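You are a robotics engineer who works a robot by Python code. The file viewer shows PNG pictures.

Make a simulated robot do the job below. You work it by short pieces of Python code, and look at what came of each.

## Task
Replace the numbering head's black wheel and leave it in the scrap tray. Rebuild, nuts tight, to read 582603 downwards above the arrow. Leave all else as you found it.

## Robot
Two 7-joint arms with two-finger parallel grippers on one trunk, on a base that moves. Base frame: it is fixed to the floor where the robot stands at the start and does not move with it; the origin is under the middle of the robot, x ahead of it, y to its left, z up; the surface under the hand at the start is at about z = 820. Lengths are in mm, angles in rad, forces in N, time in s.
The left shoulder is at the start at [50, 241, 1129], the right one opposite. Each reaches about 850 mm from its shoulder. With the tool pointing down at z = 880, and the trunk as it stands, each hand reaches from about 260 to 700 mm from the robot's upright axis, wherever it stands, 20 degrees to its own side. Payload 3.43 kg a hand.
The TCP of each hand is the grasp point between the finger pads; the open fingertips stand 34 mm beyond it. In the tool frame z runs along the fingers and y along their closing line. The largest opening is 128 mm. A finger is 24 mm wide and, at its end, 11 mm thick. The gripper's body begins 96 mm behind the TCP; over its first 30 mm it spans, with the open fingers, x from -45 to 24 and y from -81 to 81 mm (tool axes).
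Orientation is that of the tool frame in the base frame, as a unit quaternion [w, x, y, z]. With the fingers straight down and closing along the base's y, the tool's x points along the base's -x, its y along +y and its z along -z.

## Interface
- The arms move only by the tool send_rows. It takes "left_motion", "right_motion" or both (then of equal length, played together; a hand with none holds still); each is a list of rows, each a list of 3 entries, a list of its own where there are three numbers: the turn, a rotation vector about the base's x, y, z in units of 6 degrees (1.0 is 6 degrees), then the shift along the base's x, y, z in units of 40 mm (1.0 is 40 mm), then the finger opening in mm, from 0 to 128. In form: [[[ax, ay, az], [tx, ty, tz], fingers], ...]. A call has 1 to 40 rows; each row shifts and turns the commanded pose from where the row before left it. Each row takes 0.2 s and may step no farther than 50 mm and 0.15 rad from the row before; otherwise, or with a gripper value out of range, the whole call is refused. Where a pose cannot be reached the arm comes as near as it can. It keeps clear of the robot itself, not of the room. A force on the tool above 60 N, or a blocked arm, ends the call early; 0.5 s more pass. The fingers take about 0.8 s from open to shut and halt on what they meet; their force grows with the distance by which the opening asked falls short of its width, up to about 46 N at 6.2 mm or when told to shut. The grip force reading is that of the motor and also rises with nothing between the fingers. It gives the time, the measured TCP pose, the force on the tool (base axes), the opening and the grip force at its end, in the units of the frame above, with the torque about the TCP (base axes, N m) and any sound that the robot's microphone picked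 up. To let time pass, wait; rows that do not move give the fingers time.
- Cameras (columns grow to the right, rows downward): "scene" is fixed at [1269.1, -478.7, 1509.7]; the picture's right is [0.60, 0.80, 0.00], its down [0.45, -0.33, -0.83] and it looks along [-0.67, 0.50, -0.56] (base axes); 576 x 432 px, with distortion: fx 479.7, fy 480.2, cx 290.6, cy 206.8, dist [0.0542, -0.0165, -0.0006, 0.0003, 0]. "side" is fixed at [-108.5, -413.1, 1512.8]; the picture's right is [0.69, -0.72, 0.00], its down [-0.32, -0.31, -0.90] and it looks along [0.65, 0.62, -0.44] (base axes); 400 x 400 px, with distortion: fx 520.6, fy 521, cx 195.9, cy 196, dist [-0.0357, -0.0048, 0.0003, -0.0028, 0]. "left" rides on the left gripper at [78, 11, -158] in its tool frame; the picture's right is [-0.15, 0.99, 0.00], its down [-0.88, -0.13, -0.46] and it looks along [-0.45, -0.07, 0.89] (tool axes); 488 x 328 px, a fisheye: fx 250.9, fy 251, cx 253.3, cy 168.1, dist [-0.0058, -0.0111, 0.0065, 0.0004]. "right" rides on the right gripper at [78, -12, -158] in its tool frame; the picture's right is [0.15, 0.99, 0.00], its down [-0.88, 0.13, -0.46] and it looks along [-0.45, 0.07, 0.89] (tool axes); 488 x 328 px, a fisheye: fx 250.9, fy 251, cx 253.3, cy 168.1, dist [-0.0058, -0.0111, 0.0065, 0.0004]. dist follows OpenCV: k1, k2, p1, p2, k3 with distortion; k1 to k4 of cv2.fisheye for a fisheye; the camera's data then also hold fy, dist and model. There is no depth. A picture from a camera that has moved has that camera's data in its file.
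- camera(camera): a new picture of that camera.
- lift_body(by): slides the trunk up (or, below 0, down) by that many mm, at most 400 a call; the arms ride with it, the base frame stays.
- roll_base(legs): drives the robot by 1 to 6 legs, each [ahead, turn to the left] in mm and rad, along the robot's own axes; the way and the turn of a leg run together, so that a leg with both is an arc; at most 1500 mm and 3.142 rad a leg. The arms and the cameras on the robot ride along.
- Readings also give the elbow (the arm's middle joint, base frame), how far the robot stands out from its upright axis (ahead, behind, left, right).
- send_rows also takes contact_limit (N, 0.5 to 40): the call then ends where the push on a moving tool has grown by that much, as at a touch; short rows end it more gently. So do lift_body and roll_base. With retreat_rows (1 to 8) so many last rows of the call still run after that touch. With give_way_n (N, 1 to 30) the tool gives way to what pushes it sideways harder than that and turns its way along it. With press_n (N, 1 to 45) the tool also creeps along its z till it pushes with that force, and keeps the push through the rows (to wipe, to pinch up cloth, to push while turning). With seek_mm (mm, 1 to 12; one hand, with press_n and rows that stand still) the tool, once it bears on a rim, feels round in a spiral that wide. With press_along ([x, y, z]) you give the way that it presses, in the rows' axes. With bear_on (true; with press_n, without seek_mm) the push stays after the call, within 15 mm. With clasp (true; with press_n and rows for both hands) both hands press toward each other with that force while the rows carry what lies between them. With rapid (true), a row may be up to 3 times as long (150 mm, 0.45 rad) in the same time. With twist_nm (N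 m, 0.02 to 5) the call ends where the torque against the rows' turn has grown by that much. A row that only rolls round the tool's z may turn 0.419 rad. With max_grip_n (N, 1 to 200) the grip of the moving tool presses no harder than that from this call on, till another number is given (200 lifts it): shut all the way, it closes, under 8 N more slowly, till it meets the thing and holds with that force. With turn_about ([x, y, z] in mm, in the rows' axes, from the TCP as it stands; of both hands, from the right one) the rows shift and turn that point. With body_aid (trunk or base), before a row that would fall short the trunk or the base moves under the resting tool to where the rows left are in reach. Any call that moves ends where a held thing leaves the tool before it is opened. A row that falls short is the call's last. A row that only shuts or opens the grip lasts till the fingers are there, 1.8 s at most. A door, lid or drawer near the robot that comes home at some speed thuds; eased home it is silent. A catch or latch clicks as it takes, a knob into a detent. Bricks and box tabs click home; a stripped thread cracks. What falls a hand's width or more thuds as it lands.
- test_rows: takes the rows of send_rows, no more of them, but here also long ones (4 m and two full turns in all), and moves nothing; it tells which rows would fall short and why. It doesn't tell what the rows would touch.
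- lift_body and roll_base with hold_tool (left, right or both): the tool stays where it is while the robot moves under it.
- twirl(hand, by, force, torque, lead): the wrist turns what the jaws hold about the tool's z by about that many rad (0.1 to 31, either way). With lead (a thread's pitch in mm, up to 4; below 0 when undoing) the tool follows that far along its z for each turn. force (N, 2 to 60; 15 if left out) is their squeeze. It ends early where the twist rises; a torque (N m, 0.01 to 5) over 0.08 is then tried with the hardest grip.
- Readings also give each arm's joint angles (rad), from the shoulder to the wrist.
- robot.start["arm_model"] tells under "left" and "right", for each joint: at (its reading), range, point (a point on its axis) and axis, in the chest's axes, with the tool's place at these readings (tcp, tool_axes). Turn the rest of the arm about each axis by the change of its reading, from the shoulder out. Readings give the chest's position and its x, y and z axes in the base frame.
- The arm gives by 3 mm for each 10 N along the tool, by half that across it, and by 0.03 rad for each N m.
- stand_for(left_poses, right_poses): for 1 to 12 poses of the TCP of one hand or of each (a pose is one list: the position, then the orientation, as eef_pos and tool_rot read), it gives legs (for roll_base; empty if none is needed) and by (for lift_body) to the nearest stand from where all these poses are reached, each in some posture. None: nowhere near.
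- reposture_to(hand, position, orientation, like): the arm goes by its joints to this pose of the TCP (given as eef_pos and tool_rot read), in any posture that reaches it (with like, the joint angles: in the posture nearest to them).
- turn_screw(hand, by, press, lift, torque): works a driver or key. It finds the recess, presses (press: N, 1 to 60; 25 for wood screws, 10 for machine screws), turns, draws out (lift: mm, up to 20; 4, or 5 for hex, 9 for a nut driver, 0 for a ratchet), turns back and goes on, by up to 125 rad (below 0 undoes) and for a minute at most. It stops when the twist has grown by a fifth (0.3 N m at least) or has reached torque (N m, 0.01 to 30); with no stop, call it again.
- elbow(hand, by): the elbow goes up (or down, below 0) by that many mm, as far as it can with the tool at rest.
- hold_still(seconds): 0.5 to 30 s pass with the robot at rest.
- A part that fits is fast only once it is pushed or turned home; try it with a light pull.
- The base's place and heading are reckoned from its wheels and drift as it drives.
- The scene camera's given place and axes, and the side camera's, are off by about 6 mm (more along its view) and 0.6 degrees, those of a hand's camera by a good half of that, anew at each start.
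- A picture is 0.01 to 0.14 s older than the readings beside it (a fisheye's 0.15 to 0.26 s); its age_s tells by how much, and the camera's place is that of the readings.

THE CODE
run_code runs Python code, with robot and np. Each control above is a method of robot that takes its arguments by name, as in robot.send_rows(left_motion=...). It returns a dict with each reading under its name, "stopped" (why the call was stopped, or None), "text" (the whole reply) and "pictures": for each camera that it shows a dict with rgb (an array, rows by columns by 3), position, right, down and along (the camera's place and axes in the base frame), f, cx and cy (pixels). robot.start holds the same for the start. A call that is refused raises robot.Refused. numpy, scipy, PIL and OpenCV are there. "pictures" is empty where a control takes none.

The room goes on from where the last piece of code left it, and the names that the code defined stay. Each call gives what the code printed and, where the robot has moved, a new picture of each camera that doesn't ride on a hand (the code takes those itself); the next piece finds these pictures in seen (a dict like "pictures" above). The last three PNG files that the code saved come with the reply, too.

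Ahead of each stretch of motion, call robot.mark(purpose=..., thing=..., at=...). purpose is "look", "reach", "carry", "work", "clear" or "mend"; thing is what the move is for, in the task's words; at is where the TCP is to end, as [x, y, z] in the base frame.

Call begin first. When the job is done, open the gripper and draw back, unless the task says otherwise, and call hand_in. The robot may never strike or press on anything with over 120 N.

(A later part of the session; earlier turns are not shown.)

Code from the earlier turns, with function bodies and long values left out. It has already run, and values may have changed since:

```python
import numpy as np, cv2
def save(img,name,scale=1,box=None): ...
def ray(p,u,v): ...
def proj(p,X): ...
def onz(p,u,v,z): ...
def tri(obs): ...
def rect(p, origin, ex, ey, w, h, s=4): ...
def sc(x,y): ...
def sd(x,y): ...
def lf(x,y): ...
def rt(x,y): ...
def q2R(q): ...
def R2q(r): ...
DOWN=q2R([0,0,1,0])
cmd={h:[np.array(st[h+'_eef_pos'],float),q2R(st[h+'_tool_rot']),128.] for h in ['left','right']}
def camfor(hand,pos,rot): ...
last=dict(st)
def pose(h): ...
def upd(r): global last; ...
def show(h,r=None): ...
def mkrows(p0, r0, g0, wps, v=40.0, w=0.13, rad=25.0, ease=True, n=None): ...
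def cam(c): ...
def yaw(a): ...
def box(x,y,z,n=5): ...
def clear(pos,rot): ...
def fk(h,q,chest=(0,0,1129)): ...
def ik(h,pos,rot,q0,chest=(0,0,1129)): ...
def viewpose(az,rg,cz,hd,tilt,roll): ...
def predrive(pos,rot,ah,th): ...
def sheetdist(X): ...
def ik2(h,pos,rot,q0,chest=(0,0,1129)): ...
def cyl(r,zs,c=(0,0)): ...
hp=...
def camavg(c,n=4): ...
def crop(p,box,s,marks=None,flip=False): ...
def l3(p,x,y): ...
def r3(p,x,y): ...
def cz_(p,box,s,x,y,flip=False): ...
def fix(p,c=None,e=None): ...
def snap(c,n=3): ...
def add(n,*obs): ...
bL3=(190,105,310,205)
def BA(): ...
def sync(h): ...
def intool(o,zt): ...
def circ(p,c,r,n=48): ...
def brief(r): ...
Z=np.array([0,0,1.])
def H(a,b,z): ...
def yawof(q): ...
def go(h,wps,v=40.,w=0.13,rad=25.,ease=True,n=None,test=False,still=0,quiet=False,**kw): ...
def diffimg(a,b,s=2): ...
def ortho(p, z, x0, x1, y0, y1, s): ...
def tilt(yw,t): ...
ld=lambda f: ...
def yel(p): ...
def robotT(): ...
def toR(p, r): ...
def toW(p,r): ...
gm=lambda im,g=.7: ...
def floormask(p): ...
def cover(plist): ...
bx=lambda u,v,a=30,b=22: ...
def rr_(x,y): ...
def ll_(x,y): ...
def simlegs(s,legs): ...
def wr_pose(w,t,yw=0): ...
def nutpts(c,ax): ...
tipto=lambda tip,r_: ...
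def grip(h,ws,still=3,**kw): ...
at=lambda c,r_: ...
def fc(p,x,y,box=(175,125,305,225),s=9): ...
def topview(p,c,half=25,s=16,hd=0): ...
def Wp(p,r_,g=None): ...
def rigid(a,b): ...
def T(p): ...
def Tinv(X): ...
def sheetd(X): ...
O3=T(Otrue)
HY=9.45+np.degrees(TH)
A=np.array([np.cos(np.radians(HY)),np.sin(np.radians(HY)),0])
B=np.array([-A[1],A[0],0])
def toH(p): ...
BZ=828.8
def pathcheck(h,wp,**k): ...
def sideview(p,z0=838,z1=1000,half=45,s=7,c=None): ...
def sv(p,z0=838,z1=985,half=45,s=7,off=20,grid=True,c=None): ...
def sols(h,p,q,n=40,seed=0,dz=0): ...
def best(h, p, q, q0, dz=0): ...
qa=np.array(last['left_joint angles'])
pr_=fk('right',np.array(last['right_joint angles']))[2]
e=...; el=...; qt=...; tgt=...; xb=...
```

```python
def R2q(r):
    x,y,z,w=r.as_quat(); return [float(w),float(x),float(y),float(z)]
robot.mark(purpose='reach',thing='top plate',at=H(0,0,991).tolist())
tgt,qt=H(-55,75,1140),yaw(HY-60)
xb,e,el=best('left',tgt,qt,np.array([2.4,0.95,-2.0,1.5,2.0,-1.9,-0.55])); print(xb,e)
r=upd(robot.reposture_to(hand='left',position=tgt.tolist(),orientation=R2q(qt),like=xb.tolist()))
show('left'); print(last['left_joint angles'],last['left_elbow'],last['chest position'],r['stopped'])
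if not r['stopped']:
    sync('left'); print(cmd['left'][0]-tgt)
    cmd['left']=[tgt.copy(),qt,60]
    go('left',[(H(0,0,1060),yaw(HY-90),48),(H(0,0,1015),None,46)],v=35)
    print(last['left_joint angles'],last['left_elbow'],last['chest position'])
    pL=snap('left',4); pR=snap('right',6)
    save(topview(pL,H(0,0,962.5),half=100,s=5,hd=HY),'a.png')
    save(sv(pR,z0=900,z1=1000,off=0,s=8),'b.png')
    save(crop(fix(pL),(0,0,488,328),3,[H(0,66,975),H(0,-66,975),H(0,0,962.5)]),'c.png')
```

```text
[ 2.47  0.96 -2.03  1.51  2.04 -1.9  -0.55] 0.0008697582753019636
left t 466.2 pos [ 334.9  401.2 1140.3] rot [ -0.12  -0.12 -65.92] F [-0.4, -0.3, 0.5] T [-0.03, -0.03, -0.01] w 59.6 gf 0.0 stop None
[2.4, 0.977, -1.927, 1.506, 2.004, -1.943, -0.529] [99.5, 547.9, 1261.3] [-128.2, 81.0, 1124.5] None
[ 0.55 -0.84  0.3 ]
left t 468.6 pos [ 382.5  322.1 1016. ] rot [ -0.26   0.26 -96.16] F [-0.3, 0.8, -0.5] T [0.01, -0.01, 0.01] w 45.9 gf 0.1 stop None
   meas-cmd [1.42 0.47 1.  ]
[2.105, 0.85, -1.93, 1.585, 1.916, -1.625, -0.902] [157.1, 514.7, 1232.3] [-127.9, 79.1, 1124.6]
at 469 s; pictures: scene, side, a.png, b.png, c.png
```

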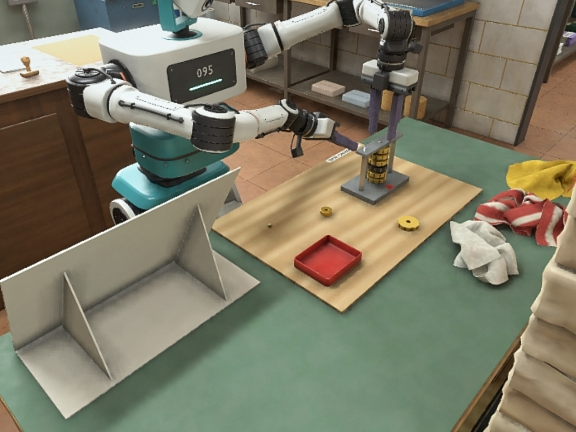

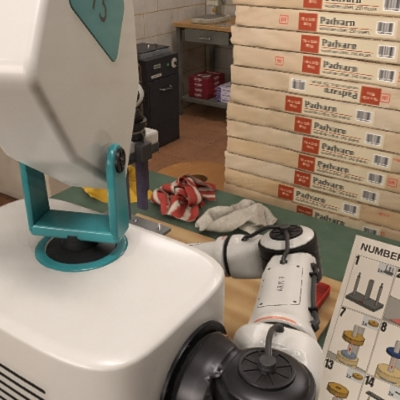

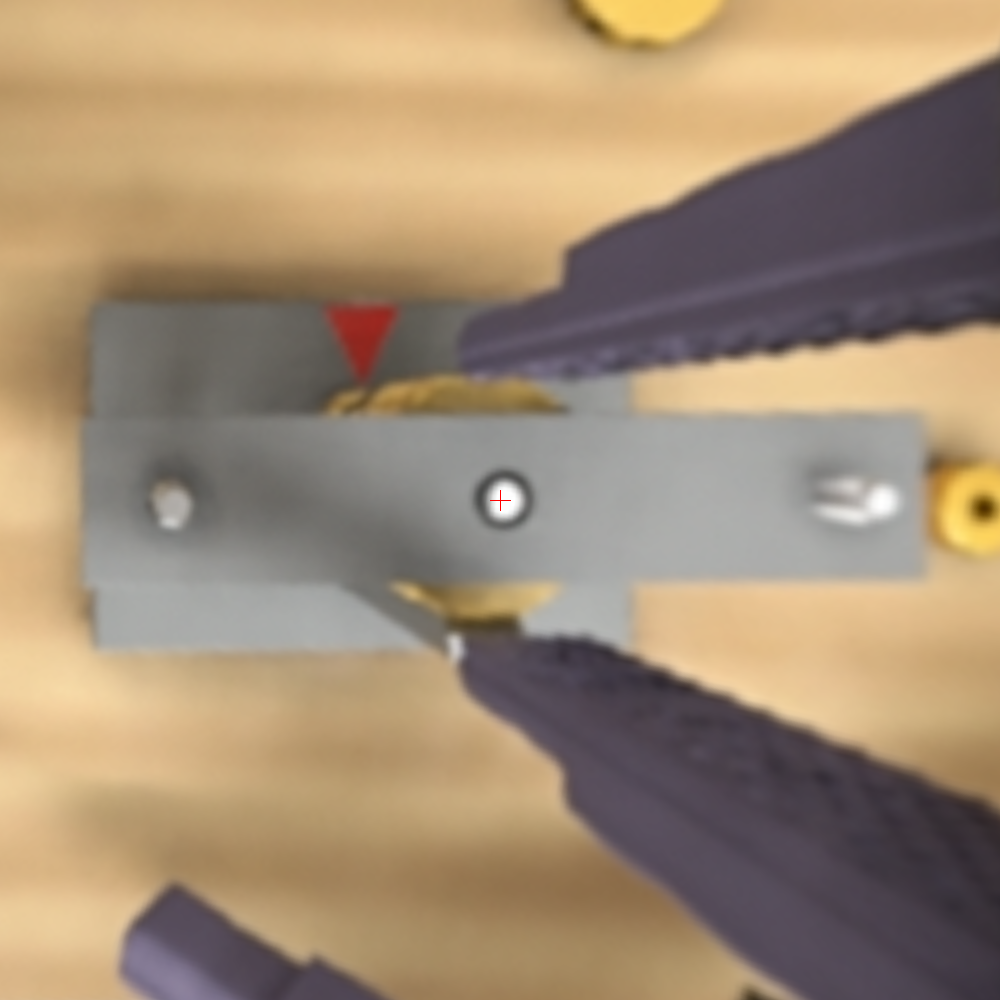

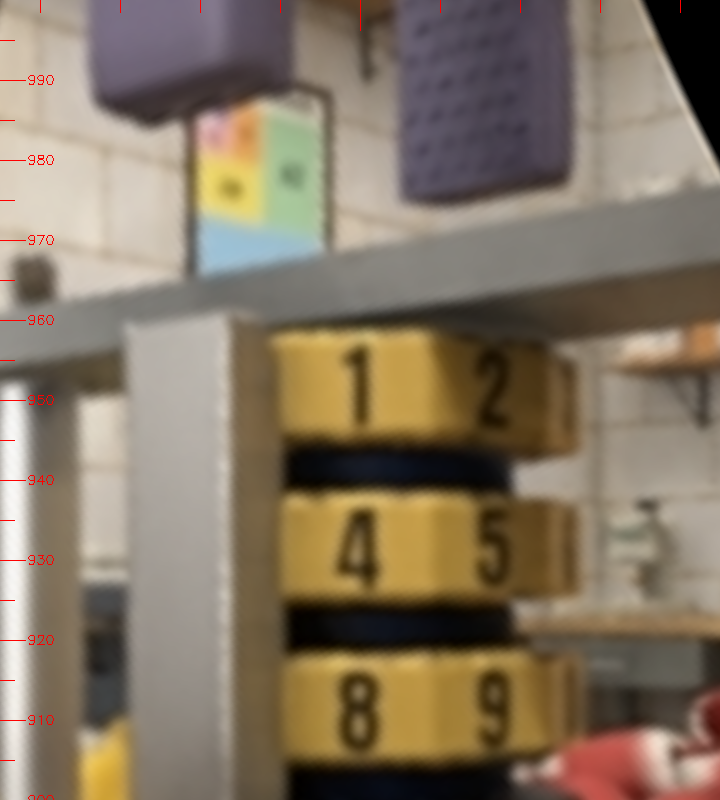

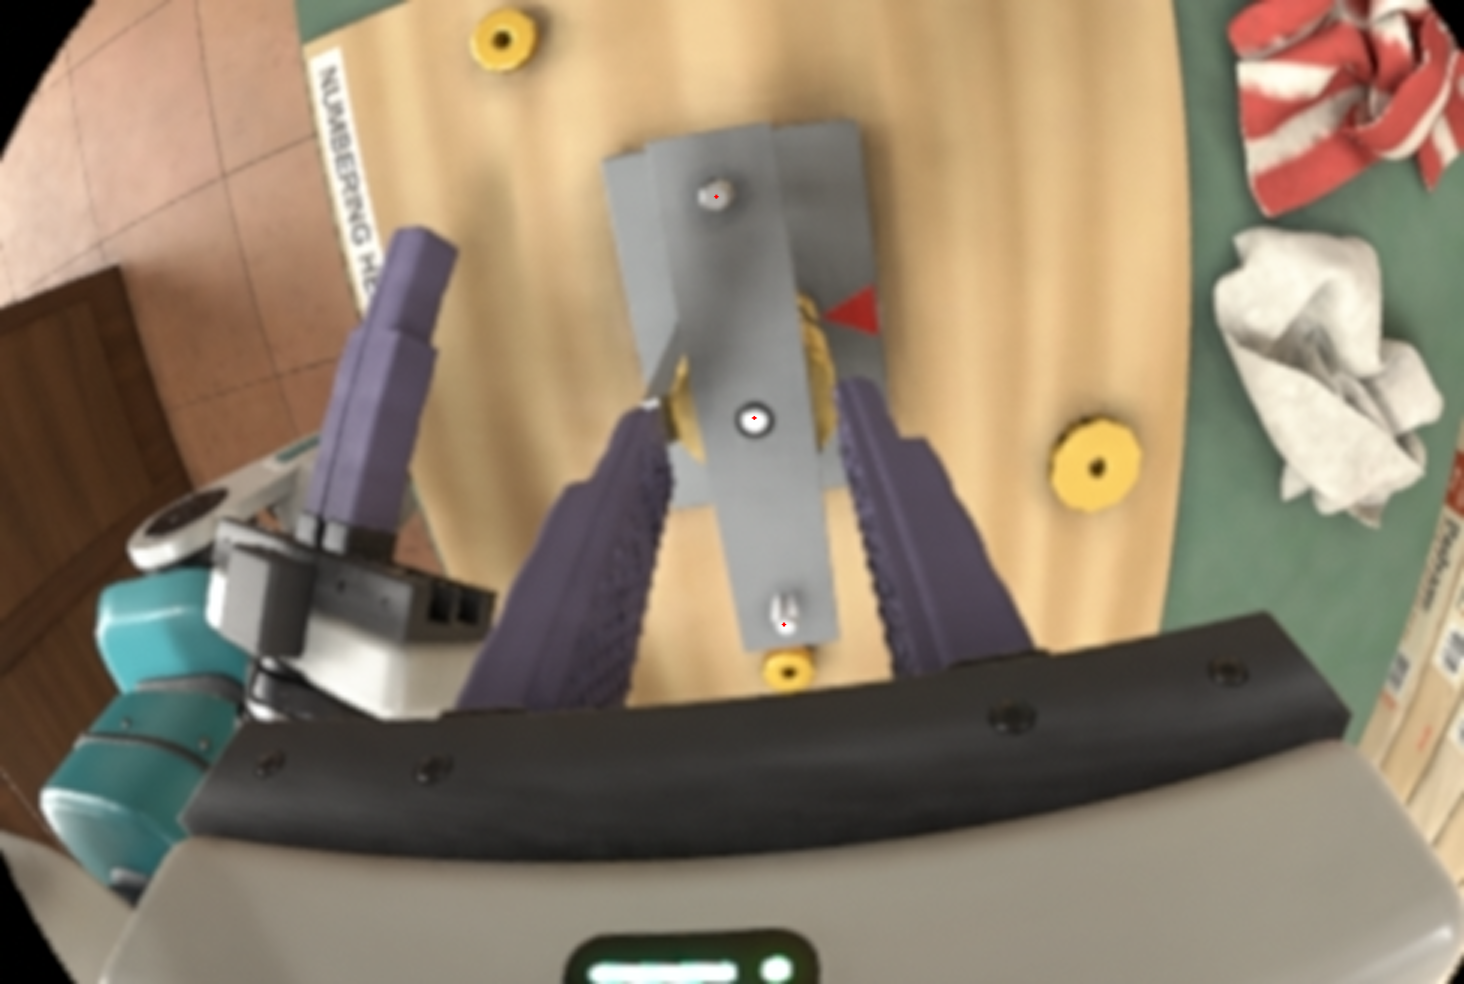

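```python
def tipcorners(h,w,pz=34,hw=10,p=None):
    tp,tq=(cmd[h][0],cmd[h][1]) if p is None else p
    return np.array([tp+tq.apply([x,s*y,pz]) for s in(-1,1) for y in(w/2,w/2+10) for x in(-hw,hw)])
def deca(c,ap=24.,ph=0.):
    R_=ap/np.cos(np.pi/10)
    return np.array([c+R_*(np.cos(t)*A+np.sin(t)*B) for t in np.radians(ph+18+36*np.arange(10))])
def svm(p,marks,z0=838,z1=985,half=45,s=7,off=0,c=None):
    im=sv(p,z0,z1,half,s,off,True,c); f=fix(p); c=O3 if c is None else c
    d=(c-f['position'])*[1,1,0]; d/=np.linalg.norm(d); rt_=np.array([d[1],-d[0],0]); o=c*[1,1,0]-half*rt_-off*d+z1*Z
    for X in np.atleast_2d(marks):
        v=X-f['position']; Y=f['position']+v*((o-f['position'])@d)/(v@d)
        cv2.circle(im,(int(round((Y-o)@rt_*s)),int(round((z1-Y[2])*s))),2,(0,255,0),-1)
    return im
mk=np.vstack([tipcorners('left',46),deca(H(0,0,955.5))[4:9],deca(H(0,0,943.5))[4:9],deca(H(0,0,907.5))[4:9],[H(-16.5,b,z) for b in(-30,0,30) for z in (956.5,964.5)]])
save(svm(pR,mk,z0=895,z1=1000,s=10),'a.png')
save(topview(pL,H(0,0,964.5),half=30,s=16,hd=HY),'b.png')
pL2=dict(pL); pL2['tcp']=(cmd['left'][0],cmd['left'][1])
print(pL['tcp'][0],pL['position'], pR['tcp'][0]-cmd['right'][0])
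```

```text
[ 382.5  322.1 1016. ] [ 402.5  399.1 1173.9] [-0.51  0.86 -0.62]
at 469 s; pictures: a.png, b.png
```

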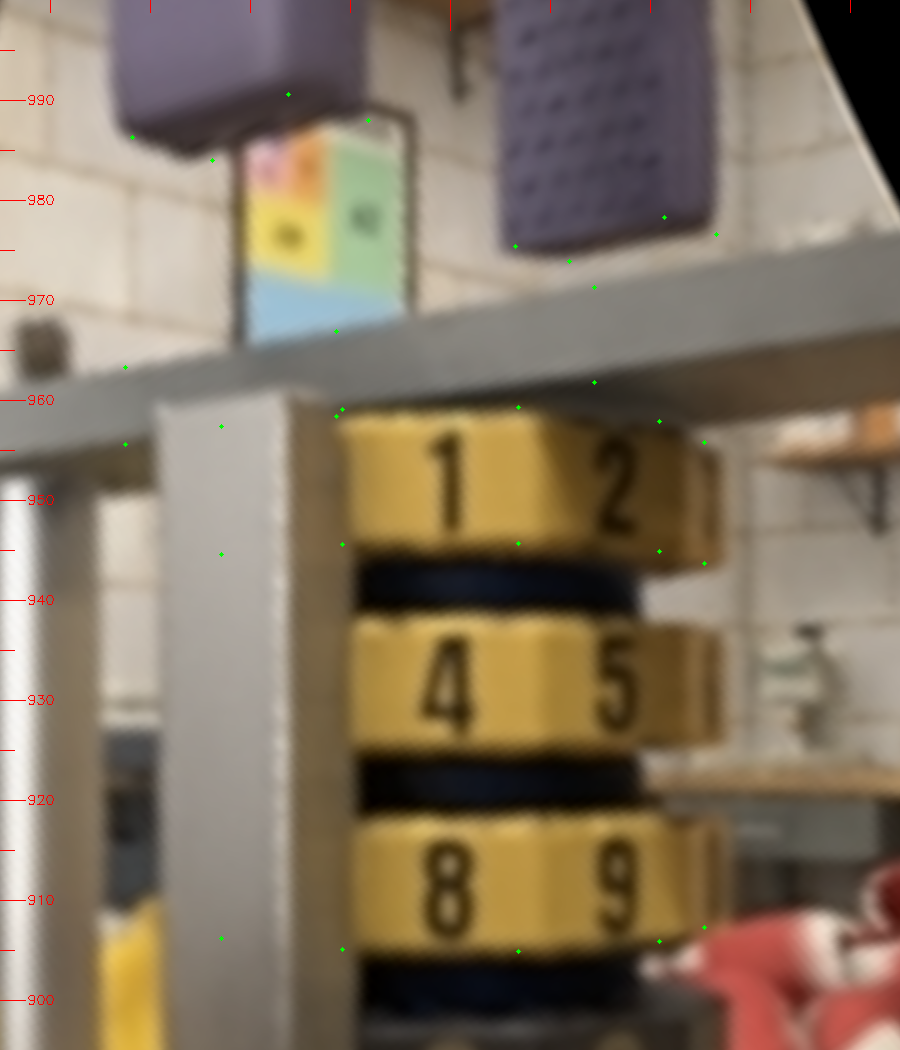

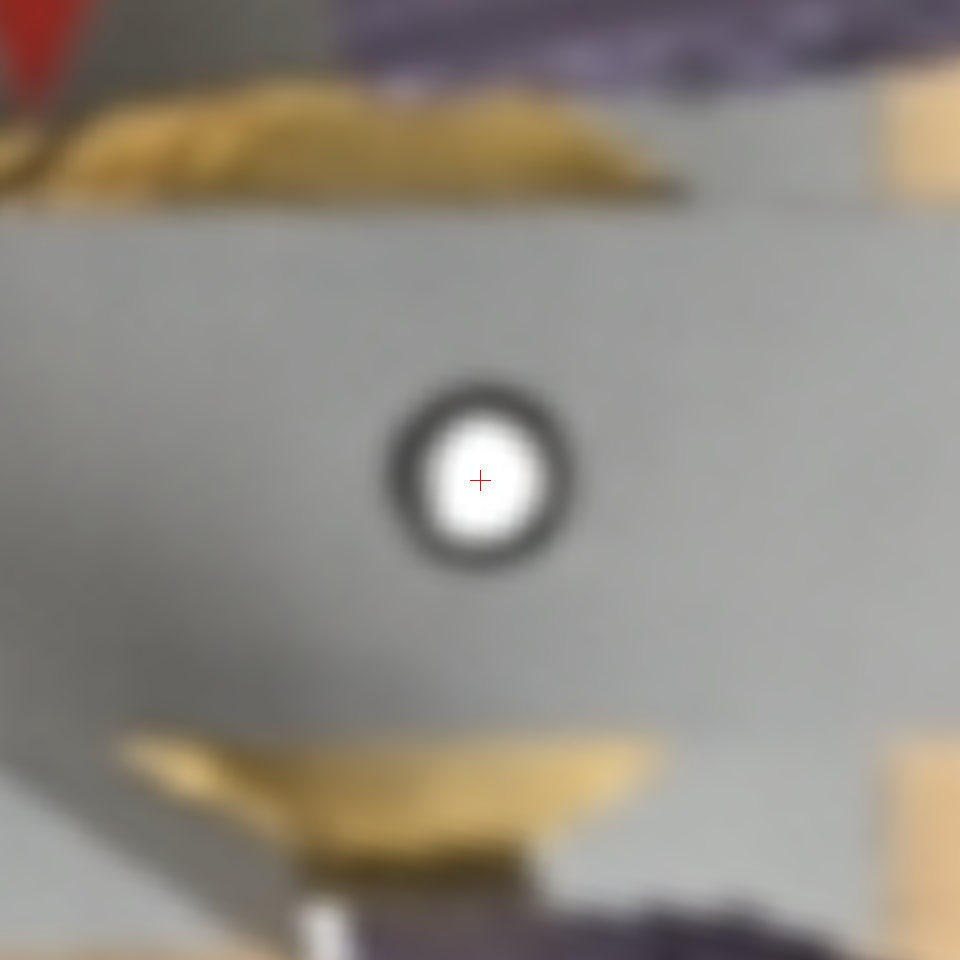

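```python
O3=O3+np.array([-0.5,-0.3,0])
go('left',[(H(0,0,990.3),None,None)],v=6,ease=False,contact_limit=5)
if not last['stopped']:
    grip('left',[40,34,29],still=4)
pR=snap('right',6); pL=snap('left',4)
save(sv(pR,z0=920,z1=1000,off=0,s=10),'a.png')
save(crop(pL,bL3,8),'b.png')
```

```text
left t 470.0 pos [381.5 321.1 990.2] rot [ -0.13   0.26 -96.16] F [0.0, 0.6, 0.4] T [-0.03, -0.01, 0.01] w 45.9 gf 0.1 stop None
   meas-cmd [ 0.92 -0.23 -0.1 ]
left t 472.1 pos [381.9 320.3 991.2] rot [  0.     0.13 -95.84] F [0.9, -0.4, 0.3] T [0.1, -0.02, 0.04] w 34.1 gf 36.1 stop None
at 472 s; pictures: scene, side, a.png, b.png
```

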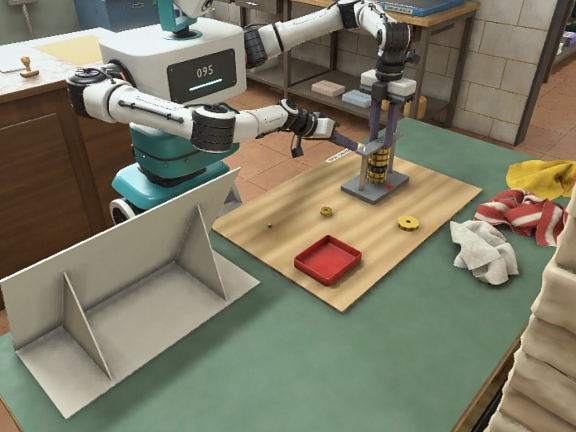

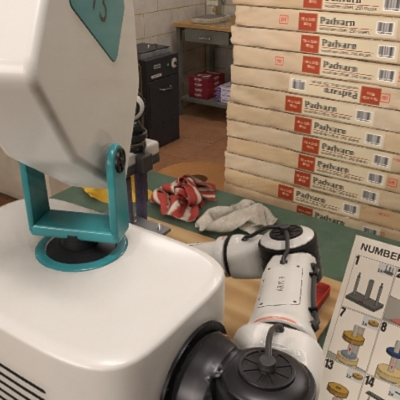

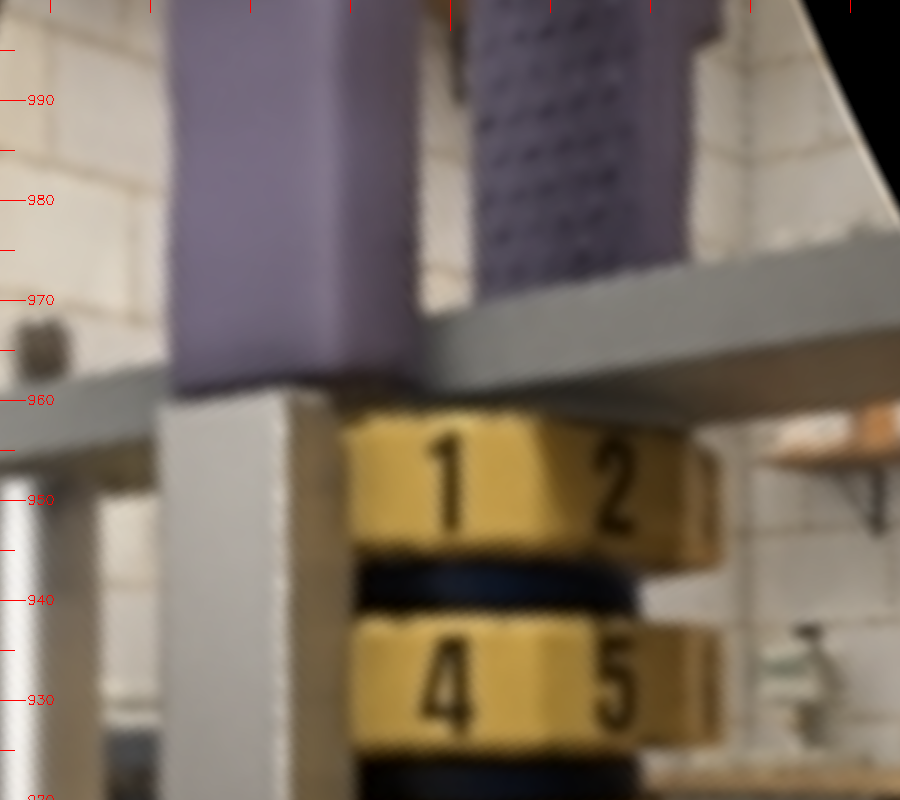

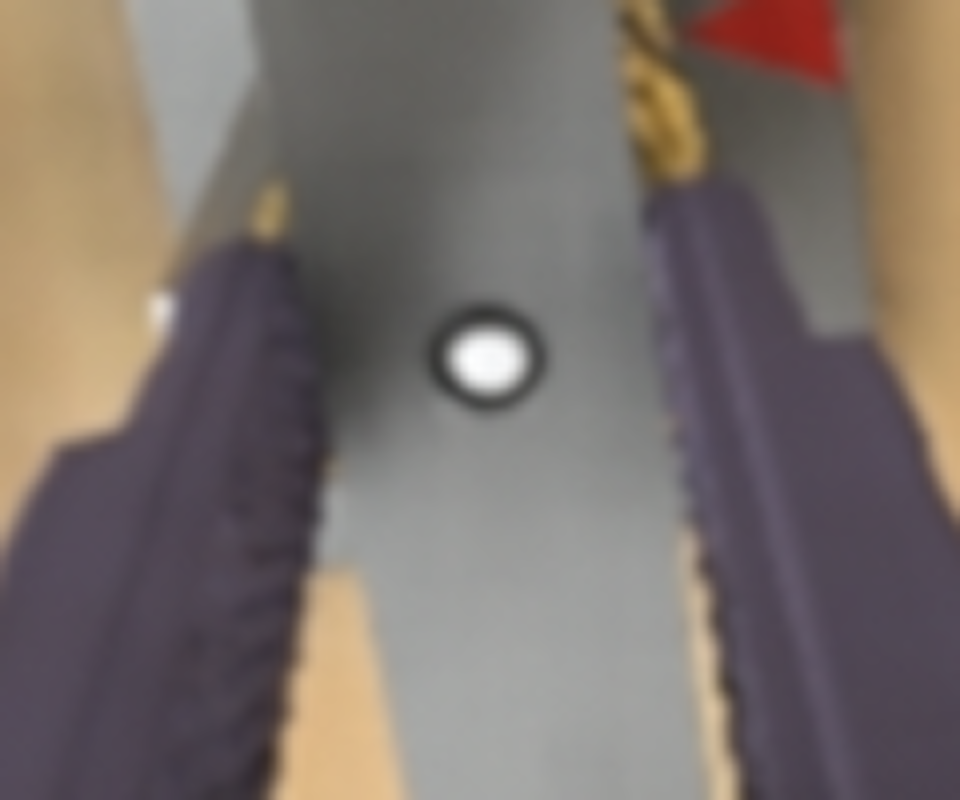

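```python
PLATE_ON=(cmd['left'][0].copy(),cmd['left'][1]); pL_plate0=pL; pR_plate0=pR
PLATE_PARK=H(60,135,BZ+34+0.0)
robot.mark(purpose='carry',thing='top plate',at=PLATE_PARK.tolist())
go('left',[(H(0,0,1020),None,None)],v=5,ease=False,contact_limit=14)
pR=snap('right',6); pL=snap('left',4)
save(sv(pR,z0=920,z1=1010,off=0,s=10),'a.png')
save(crop(pL,(0,0,488,328),3),'b.png')
```

```text
left t 473.7 pos [ 381.5  320.9 1020.6] rot [ -0.26   0.   -96.  ] F [0.8, -0.5, -3.6] T [-0.03, -0.02, -0.01] w 34.1 gf 36.4 stop None
   meas-cmd [ 0.92 -0.43  0.6 ]
at 474 s; pictures: scene, side, a.png, b.png
```

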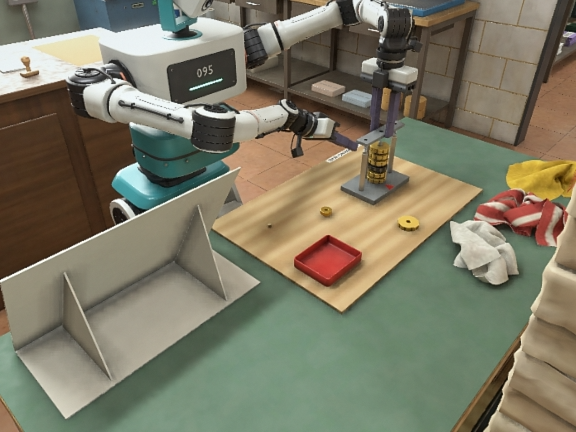

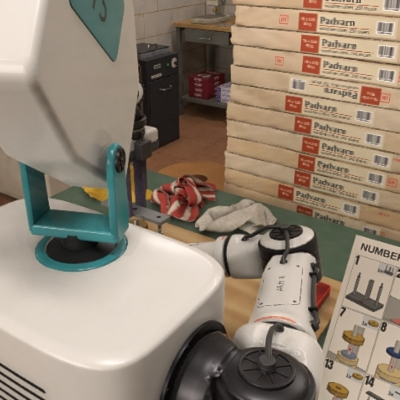

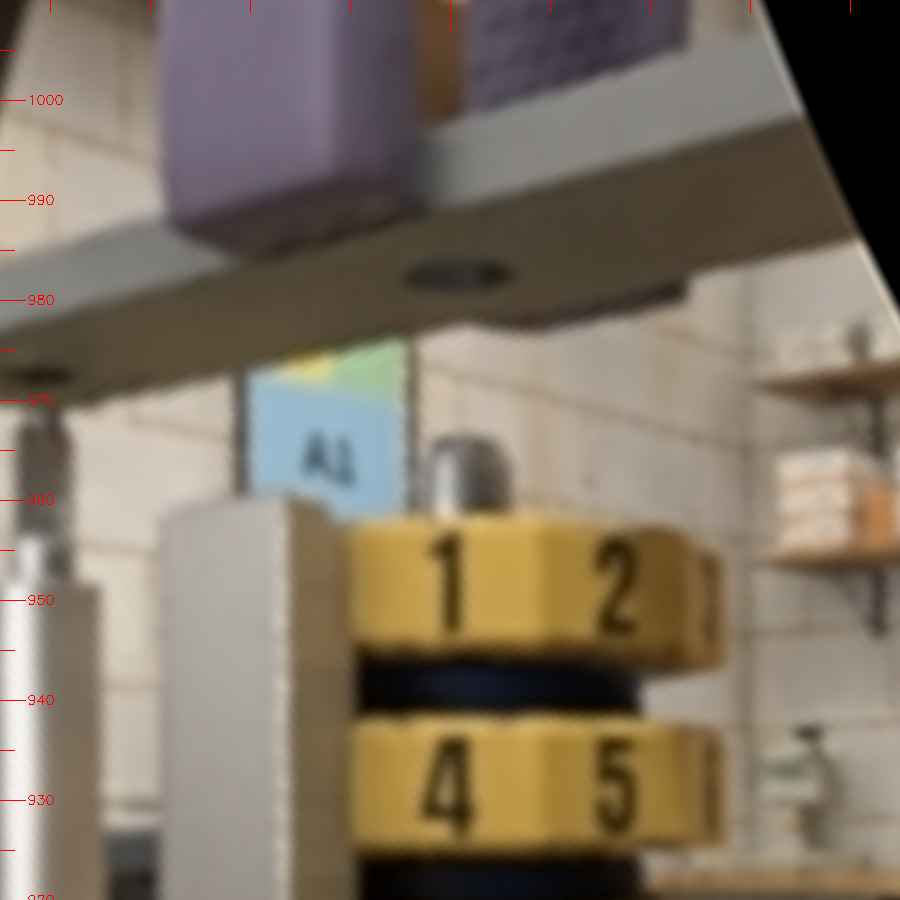

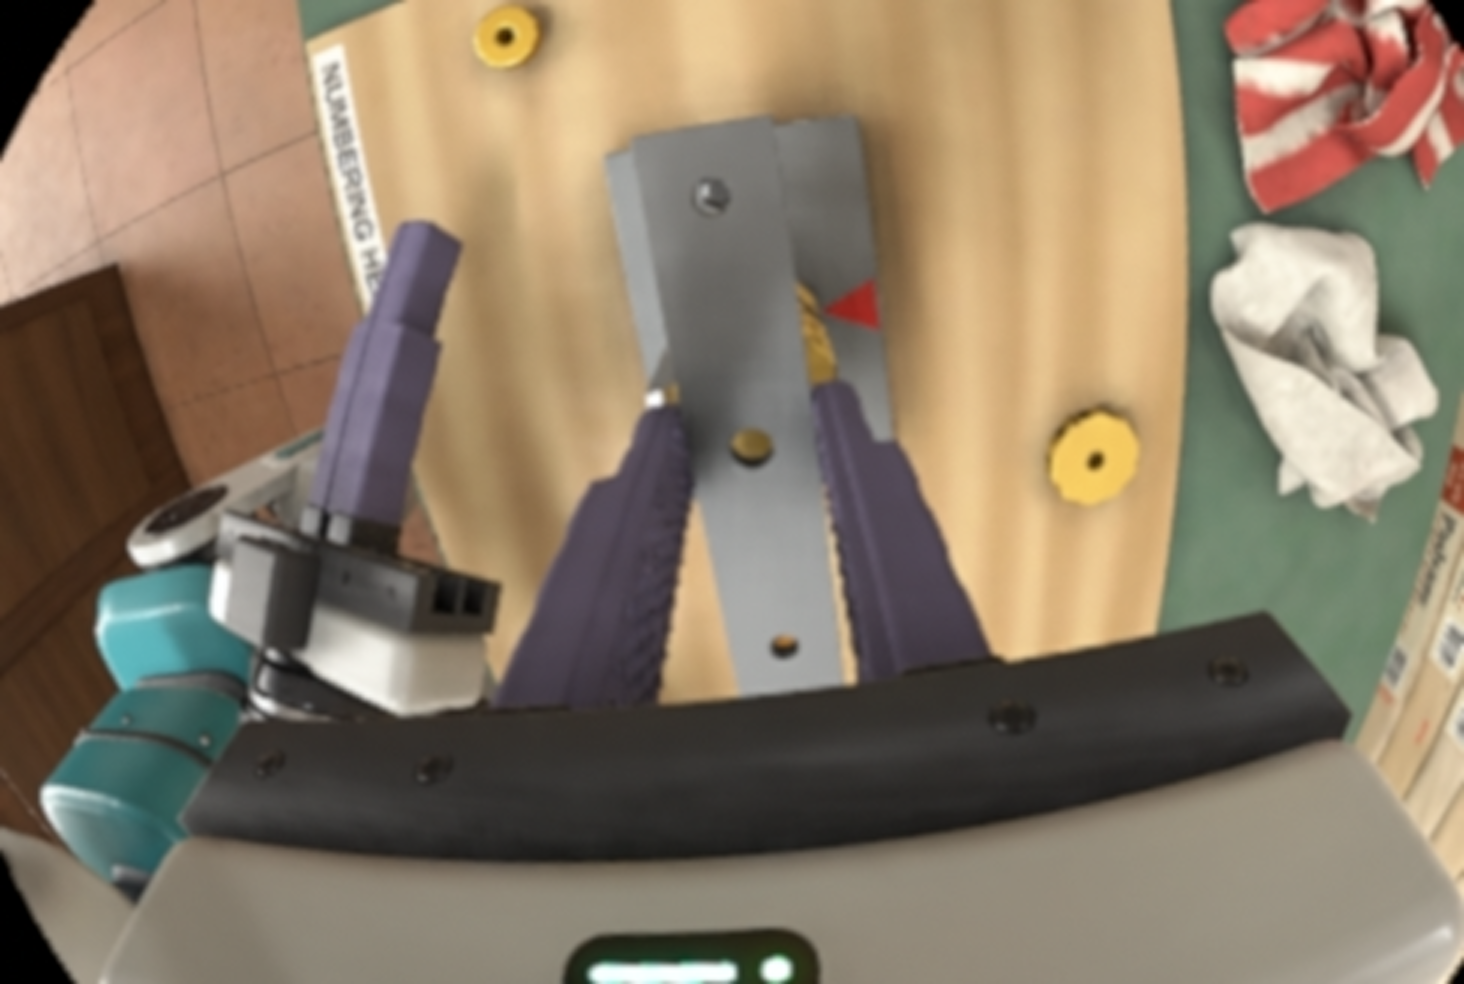

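```python
headpts=np.array([H(0,b,z) for b in(-66,66) for z in range(845,981,5)]+[H(a,0,z) for a in(0,-31) for z in range(845,968,5)])
def clr(h,wp,pts=None,**k):
    pts=headpts if pts is None else pts
    from scipy.spatial import cKDTree
    tr=cKDTree(pts); return [int(tr.query(p+q.apply(hp))[0].min()) for p,q in pathcheck(h,wp,**k)]
wp=[(H(6,10,1042),None,None),(H(65,135,1035),yaw(HY),None),(H(65,135,872),None,None)]
print(clr('left',wp,v=30,w=0.11))
r=go('left',wp,v=30,w=0.11,test=True)
if 'every row' in r['text']:
    go('left',wp,v=30,w=0.11)
    if not last['stopped']:
        go('left',[(H(65,135,858),None,None)],v=2.5,ease=False,contact_limit=4)
pL=snap('left',3); save(crop(pL,(0,0,488,328),3),'b.png')
```

```text
[32, 42, 43, 38, 33, 30, 28, 26, 26, 29, 33, 38, 45, 52, 60, 68, 70, 70, 70, 67, 48, 42, 36]
23 every row is in reach
left t 478.9 pos [460.3 446.  870.4] rot [-0.11 -0.11 -6.07] F [0.3, 0.2, -3.9] T [-0.03, -0.05, 0.06] w 34.1 gf 35.8 stop None
   meas-cmd [ 0.77 -2.67 -1.6 ]
left t 480.6 pos [460.  447.6 862.8] rot [-0.11 -0.11 -6.07] F [0.4, -0.7, -1.7] T [-0.01, -0.07, 0.03] w 34.1 gf 35.8 stop stopped in row 6 (left hand): the force on the tool changed by as much as was asked; the commanded pose now lies on the row's line, as far along as the tool got
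   meas-cmd [ 0.47 -1.07  0.01]
at 481 s; pictures: scene, side, b.png
```

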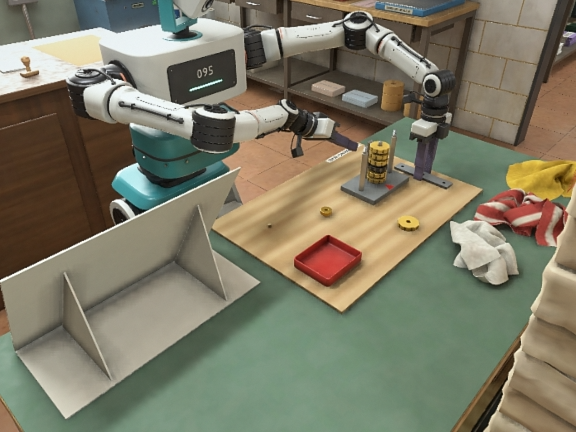

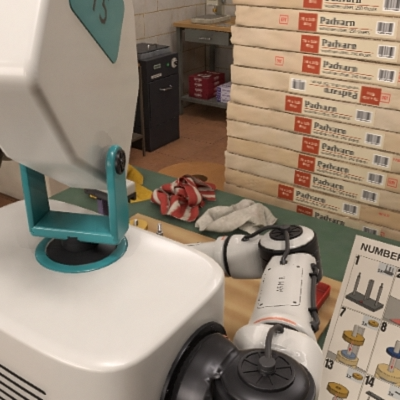

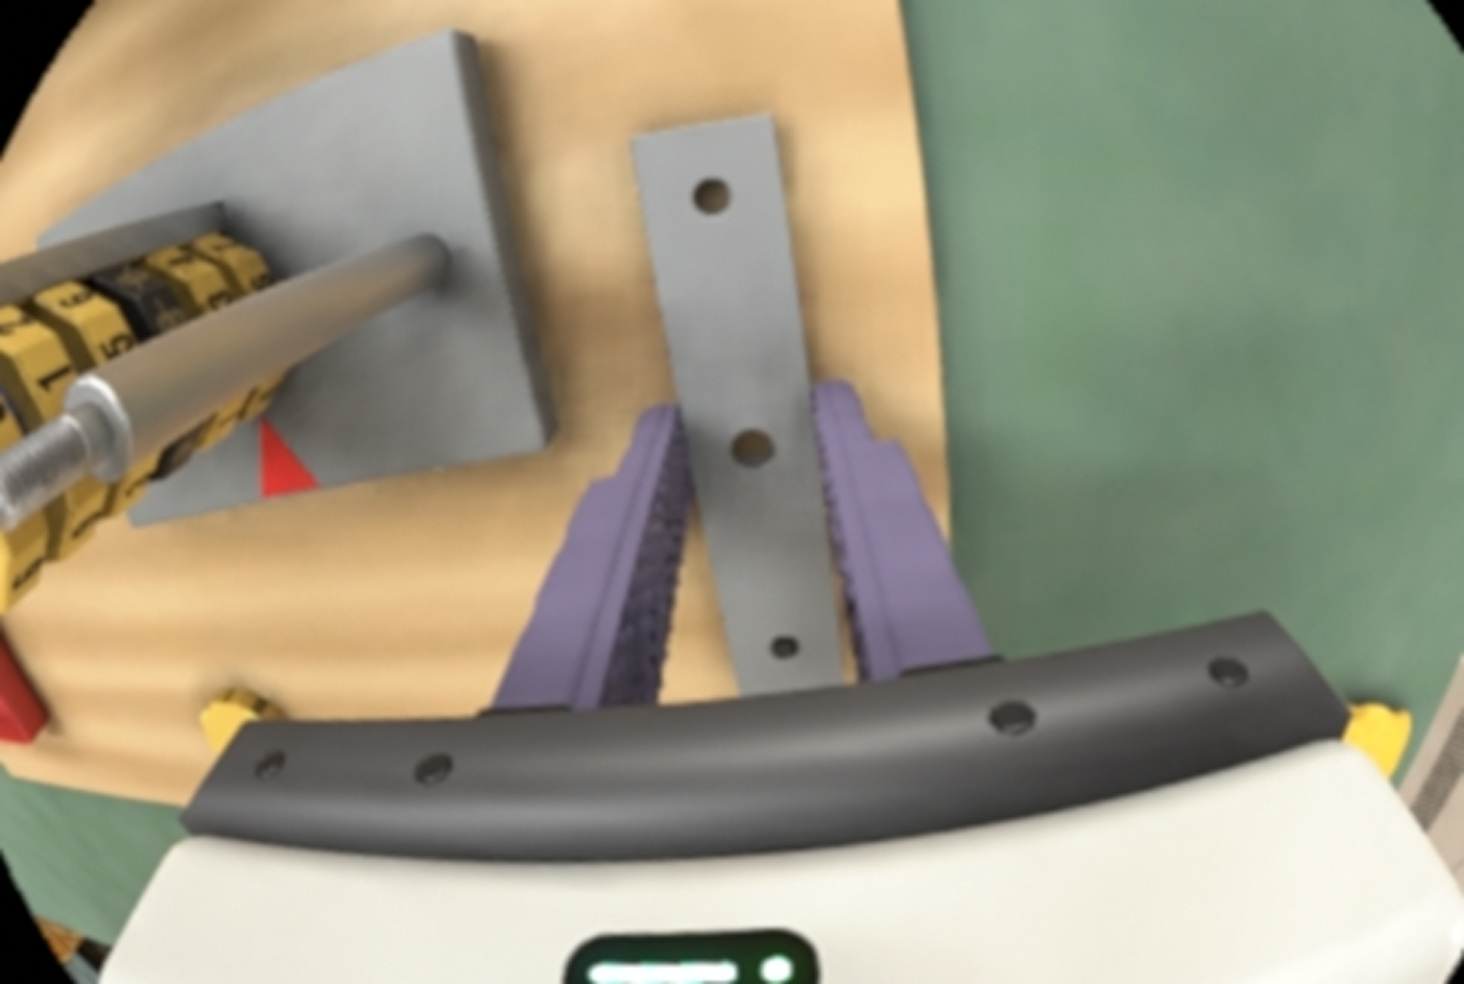

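```python
PLATE_PARK=(cmd['left'][0].copy(),cmd['left'][1]); pL_plate1=pL
def intool_x(o,xt):
    p,u,v=o; f=fix(p); c,d=ray(f,u,v); tp,tq=p['tcp']
    c=tq.inv().apply(c-tp); d=tq.inv().apply(d)
    return c+d*(xt-c[0])/d[0]
for x,y in [(815,385),(850,385),(872,440),(900,442),(945,545),(990,655),(680,408),(643,412),(615,478),(590,485),(540,610),(495,705)]:
    print((x,y),intool_x((pL,(x+.5)/3-.5,(y+.5)/3-.5),11).round(1))
print(hp.shape, hp.min(0),hp.max(0))
```

```text
(815, 385) [11.  18.6 38.2]
(850, 385) [11.  27.8 34.5]
(872, 440) [11.  28.2 -4.7]
(900, 442) [11.  33.9 -7.7]
(945, 545) [ 11.   33.9 -51.9]
(990, 655) [ 11.   33.8 -80.8]
(680, 408) [ 11.  -18.   34.3]
(643, 412) [ 11.  -28.5  35.6]
(615, 478) [ 11.  -28.8  -6.9]
(590, 485) [ 11.  -34.2  -8.8]
(540, 610) [ 11.  -33.2 -56.9]
(495, 705) [ 11.  -34.3 -80.5]
(465, 3) [ -52.  -81. -285.] [100.  81.  34.]
at 481 s; pictures: none, as the robot has not moved
```

```python
robot.mark(purpose='clear',thing='top plate',at=H(65,135,900).tolist())
grip('left',[38,46],still=1)
robot.mark(purpose='reach',thing='top three wheels',at=H(0,0,942.5).tolist())
wp=[(H(65,135,890),None,48),(H(62,125,1035),None,56),(H(0,0,1035),yaw(HY+18),62),(H(0,0,1004),None,62)]
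print(clr('left',wp,v=36))
go('left',wp,v=36,still=1)
pL=snap('left',4); pR=snap('right',6)
save(topview(pL,H(0,0,955.3),half=40,s=12,hd=HY),'a.png')
save(svm(pR,np.vstack([tipcorners('left',62),[H(0,0,966)]]),z0=900,z1=1000,s=9),'b.png')
save(crop(pL,(0,0,488,328),3),'c.png')
```

```text
left t 482.2 pos [460.2 447.5 862.9] rot [-0.11 -0.11 -6.07] F [0.3, -1.3, -0.7] T [-0.05, 0.01, 0.01] w 46.1 gf 0.1 stop None
[39, 47, 67, 66, 64, 59, 43, 29, 22, 35, 19, 5]
left t 485.0 pos [ 380.8  322.6 1005.2] rot [ 0.11  0.23 11.82] F [0.1, 1.4, 0.1] T [0.03, 0.03, 0.01] w 61.7 gf 0.0 stop None
   meas-cmd [0.22 1.27 1.2 ]
at 485 s; pictures: scene, side, a.png, b.png, c.png
```

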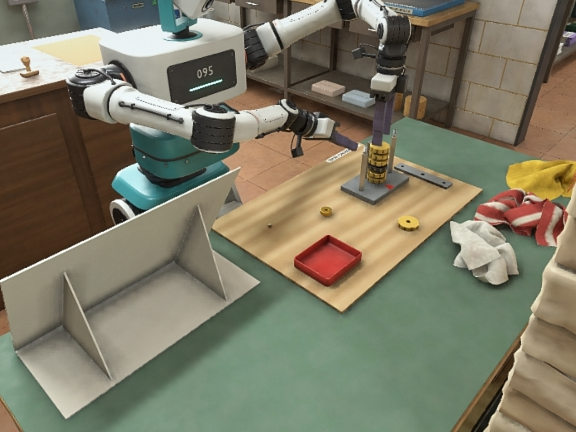

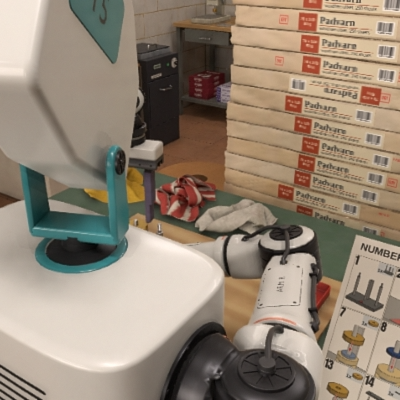

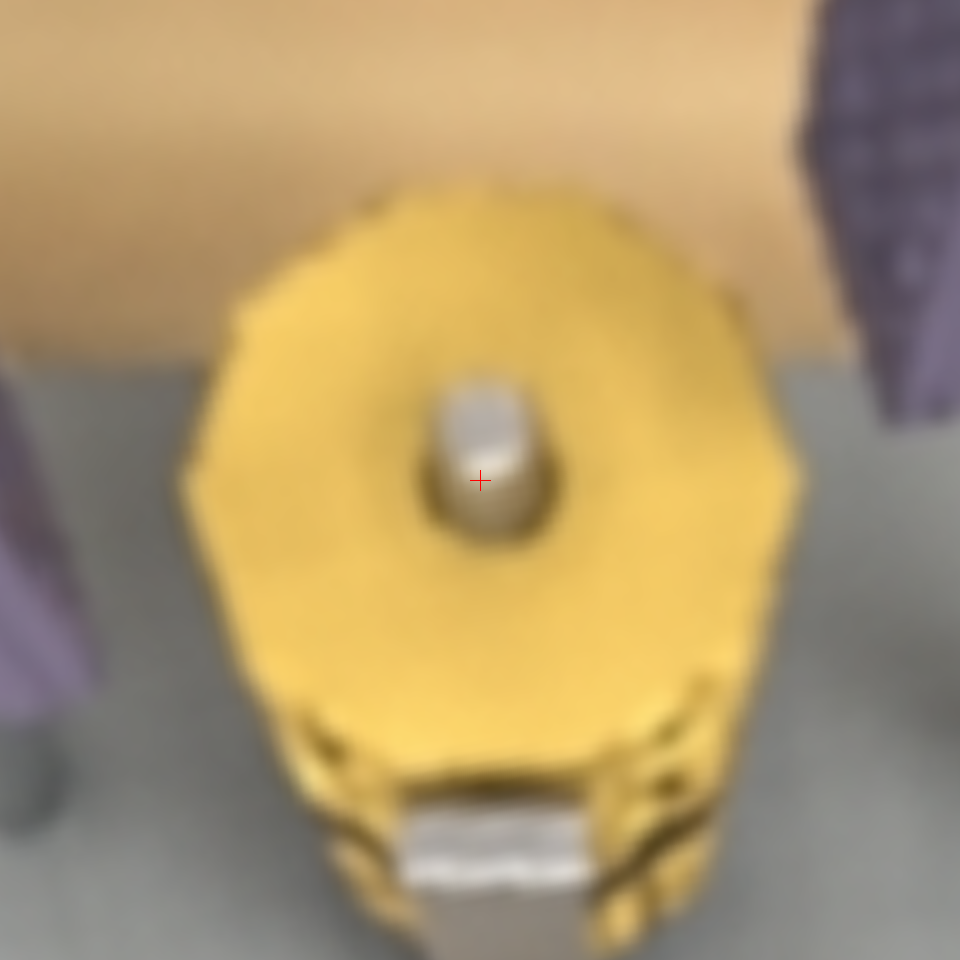

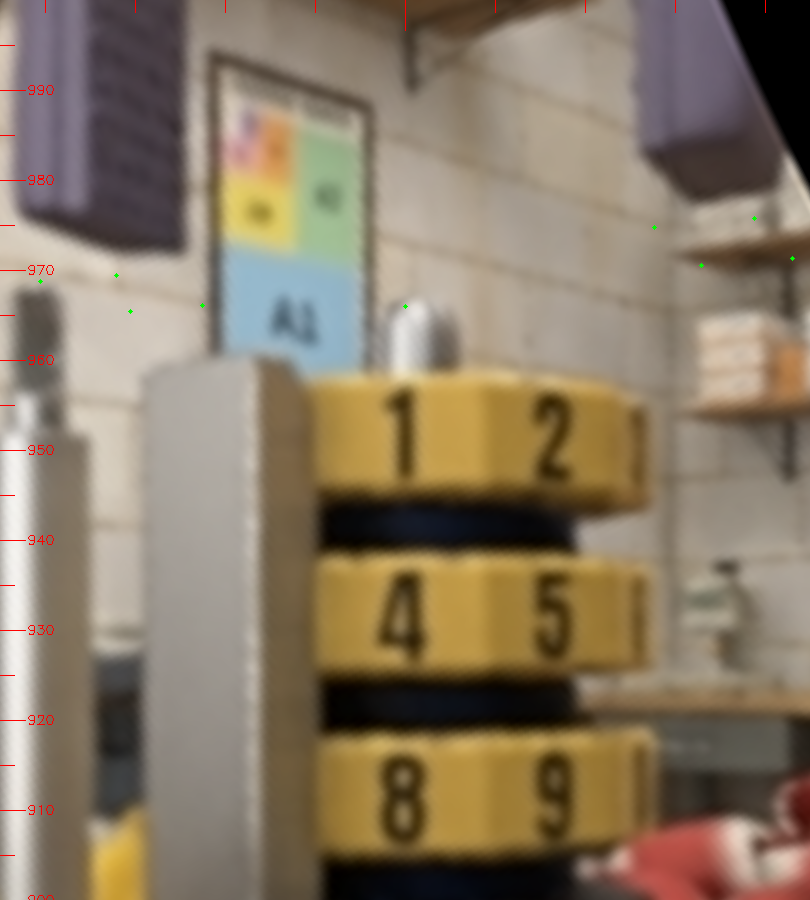

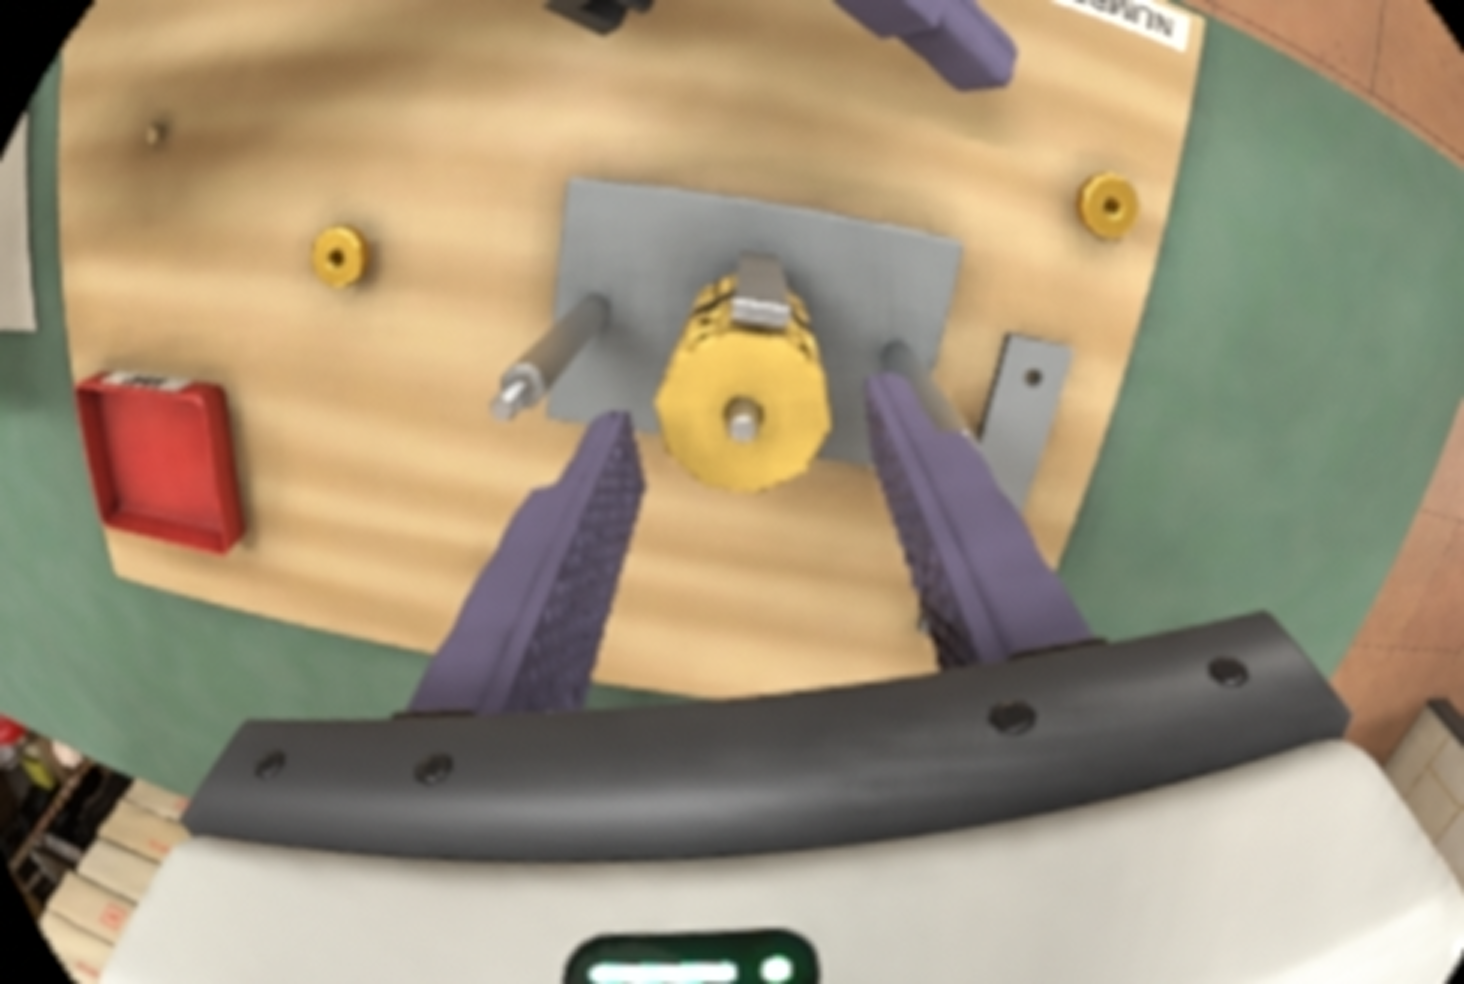

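```python
pL=snap('left',4); pR=snap('right',6); print(pL['age_s'],pR['age_s'])
show('left')
save(topview(pL,H(0,0,955.3),half=40,s=12,hd=HY),'a.png')
save(svm(pR,np.vstack([tipcorners('left',62),[H(0,0,966)]]),z0=900,z1=1000,s=9),'b.png')
```

```text
0.166 0.247
left t 485.0 pos [ 380.8  322.6 1005.2] rot [ 0.11  0.23 11.82] F [0.1, 1.4, 0.1] T [0.03, 0.03, 0.01] w 61.7 gf 0.0 stop None
at 485 s; pictures: a.png, b.png
```

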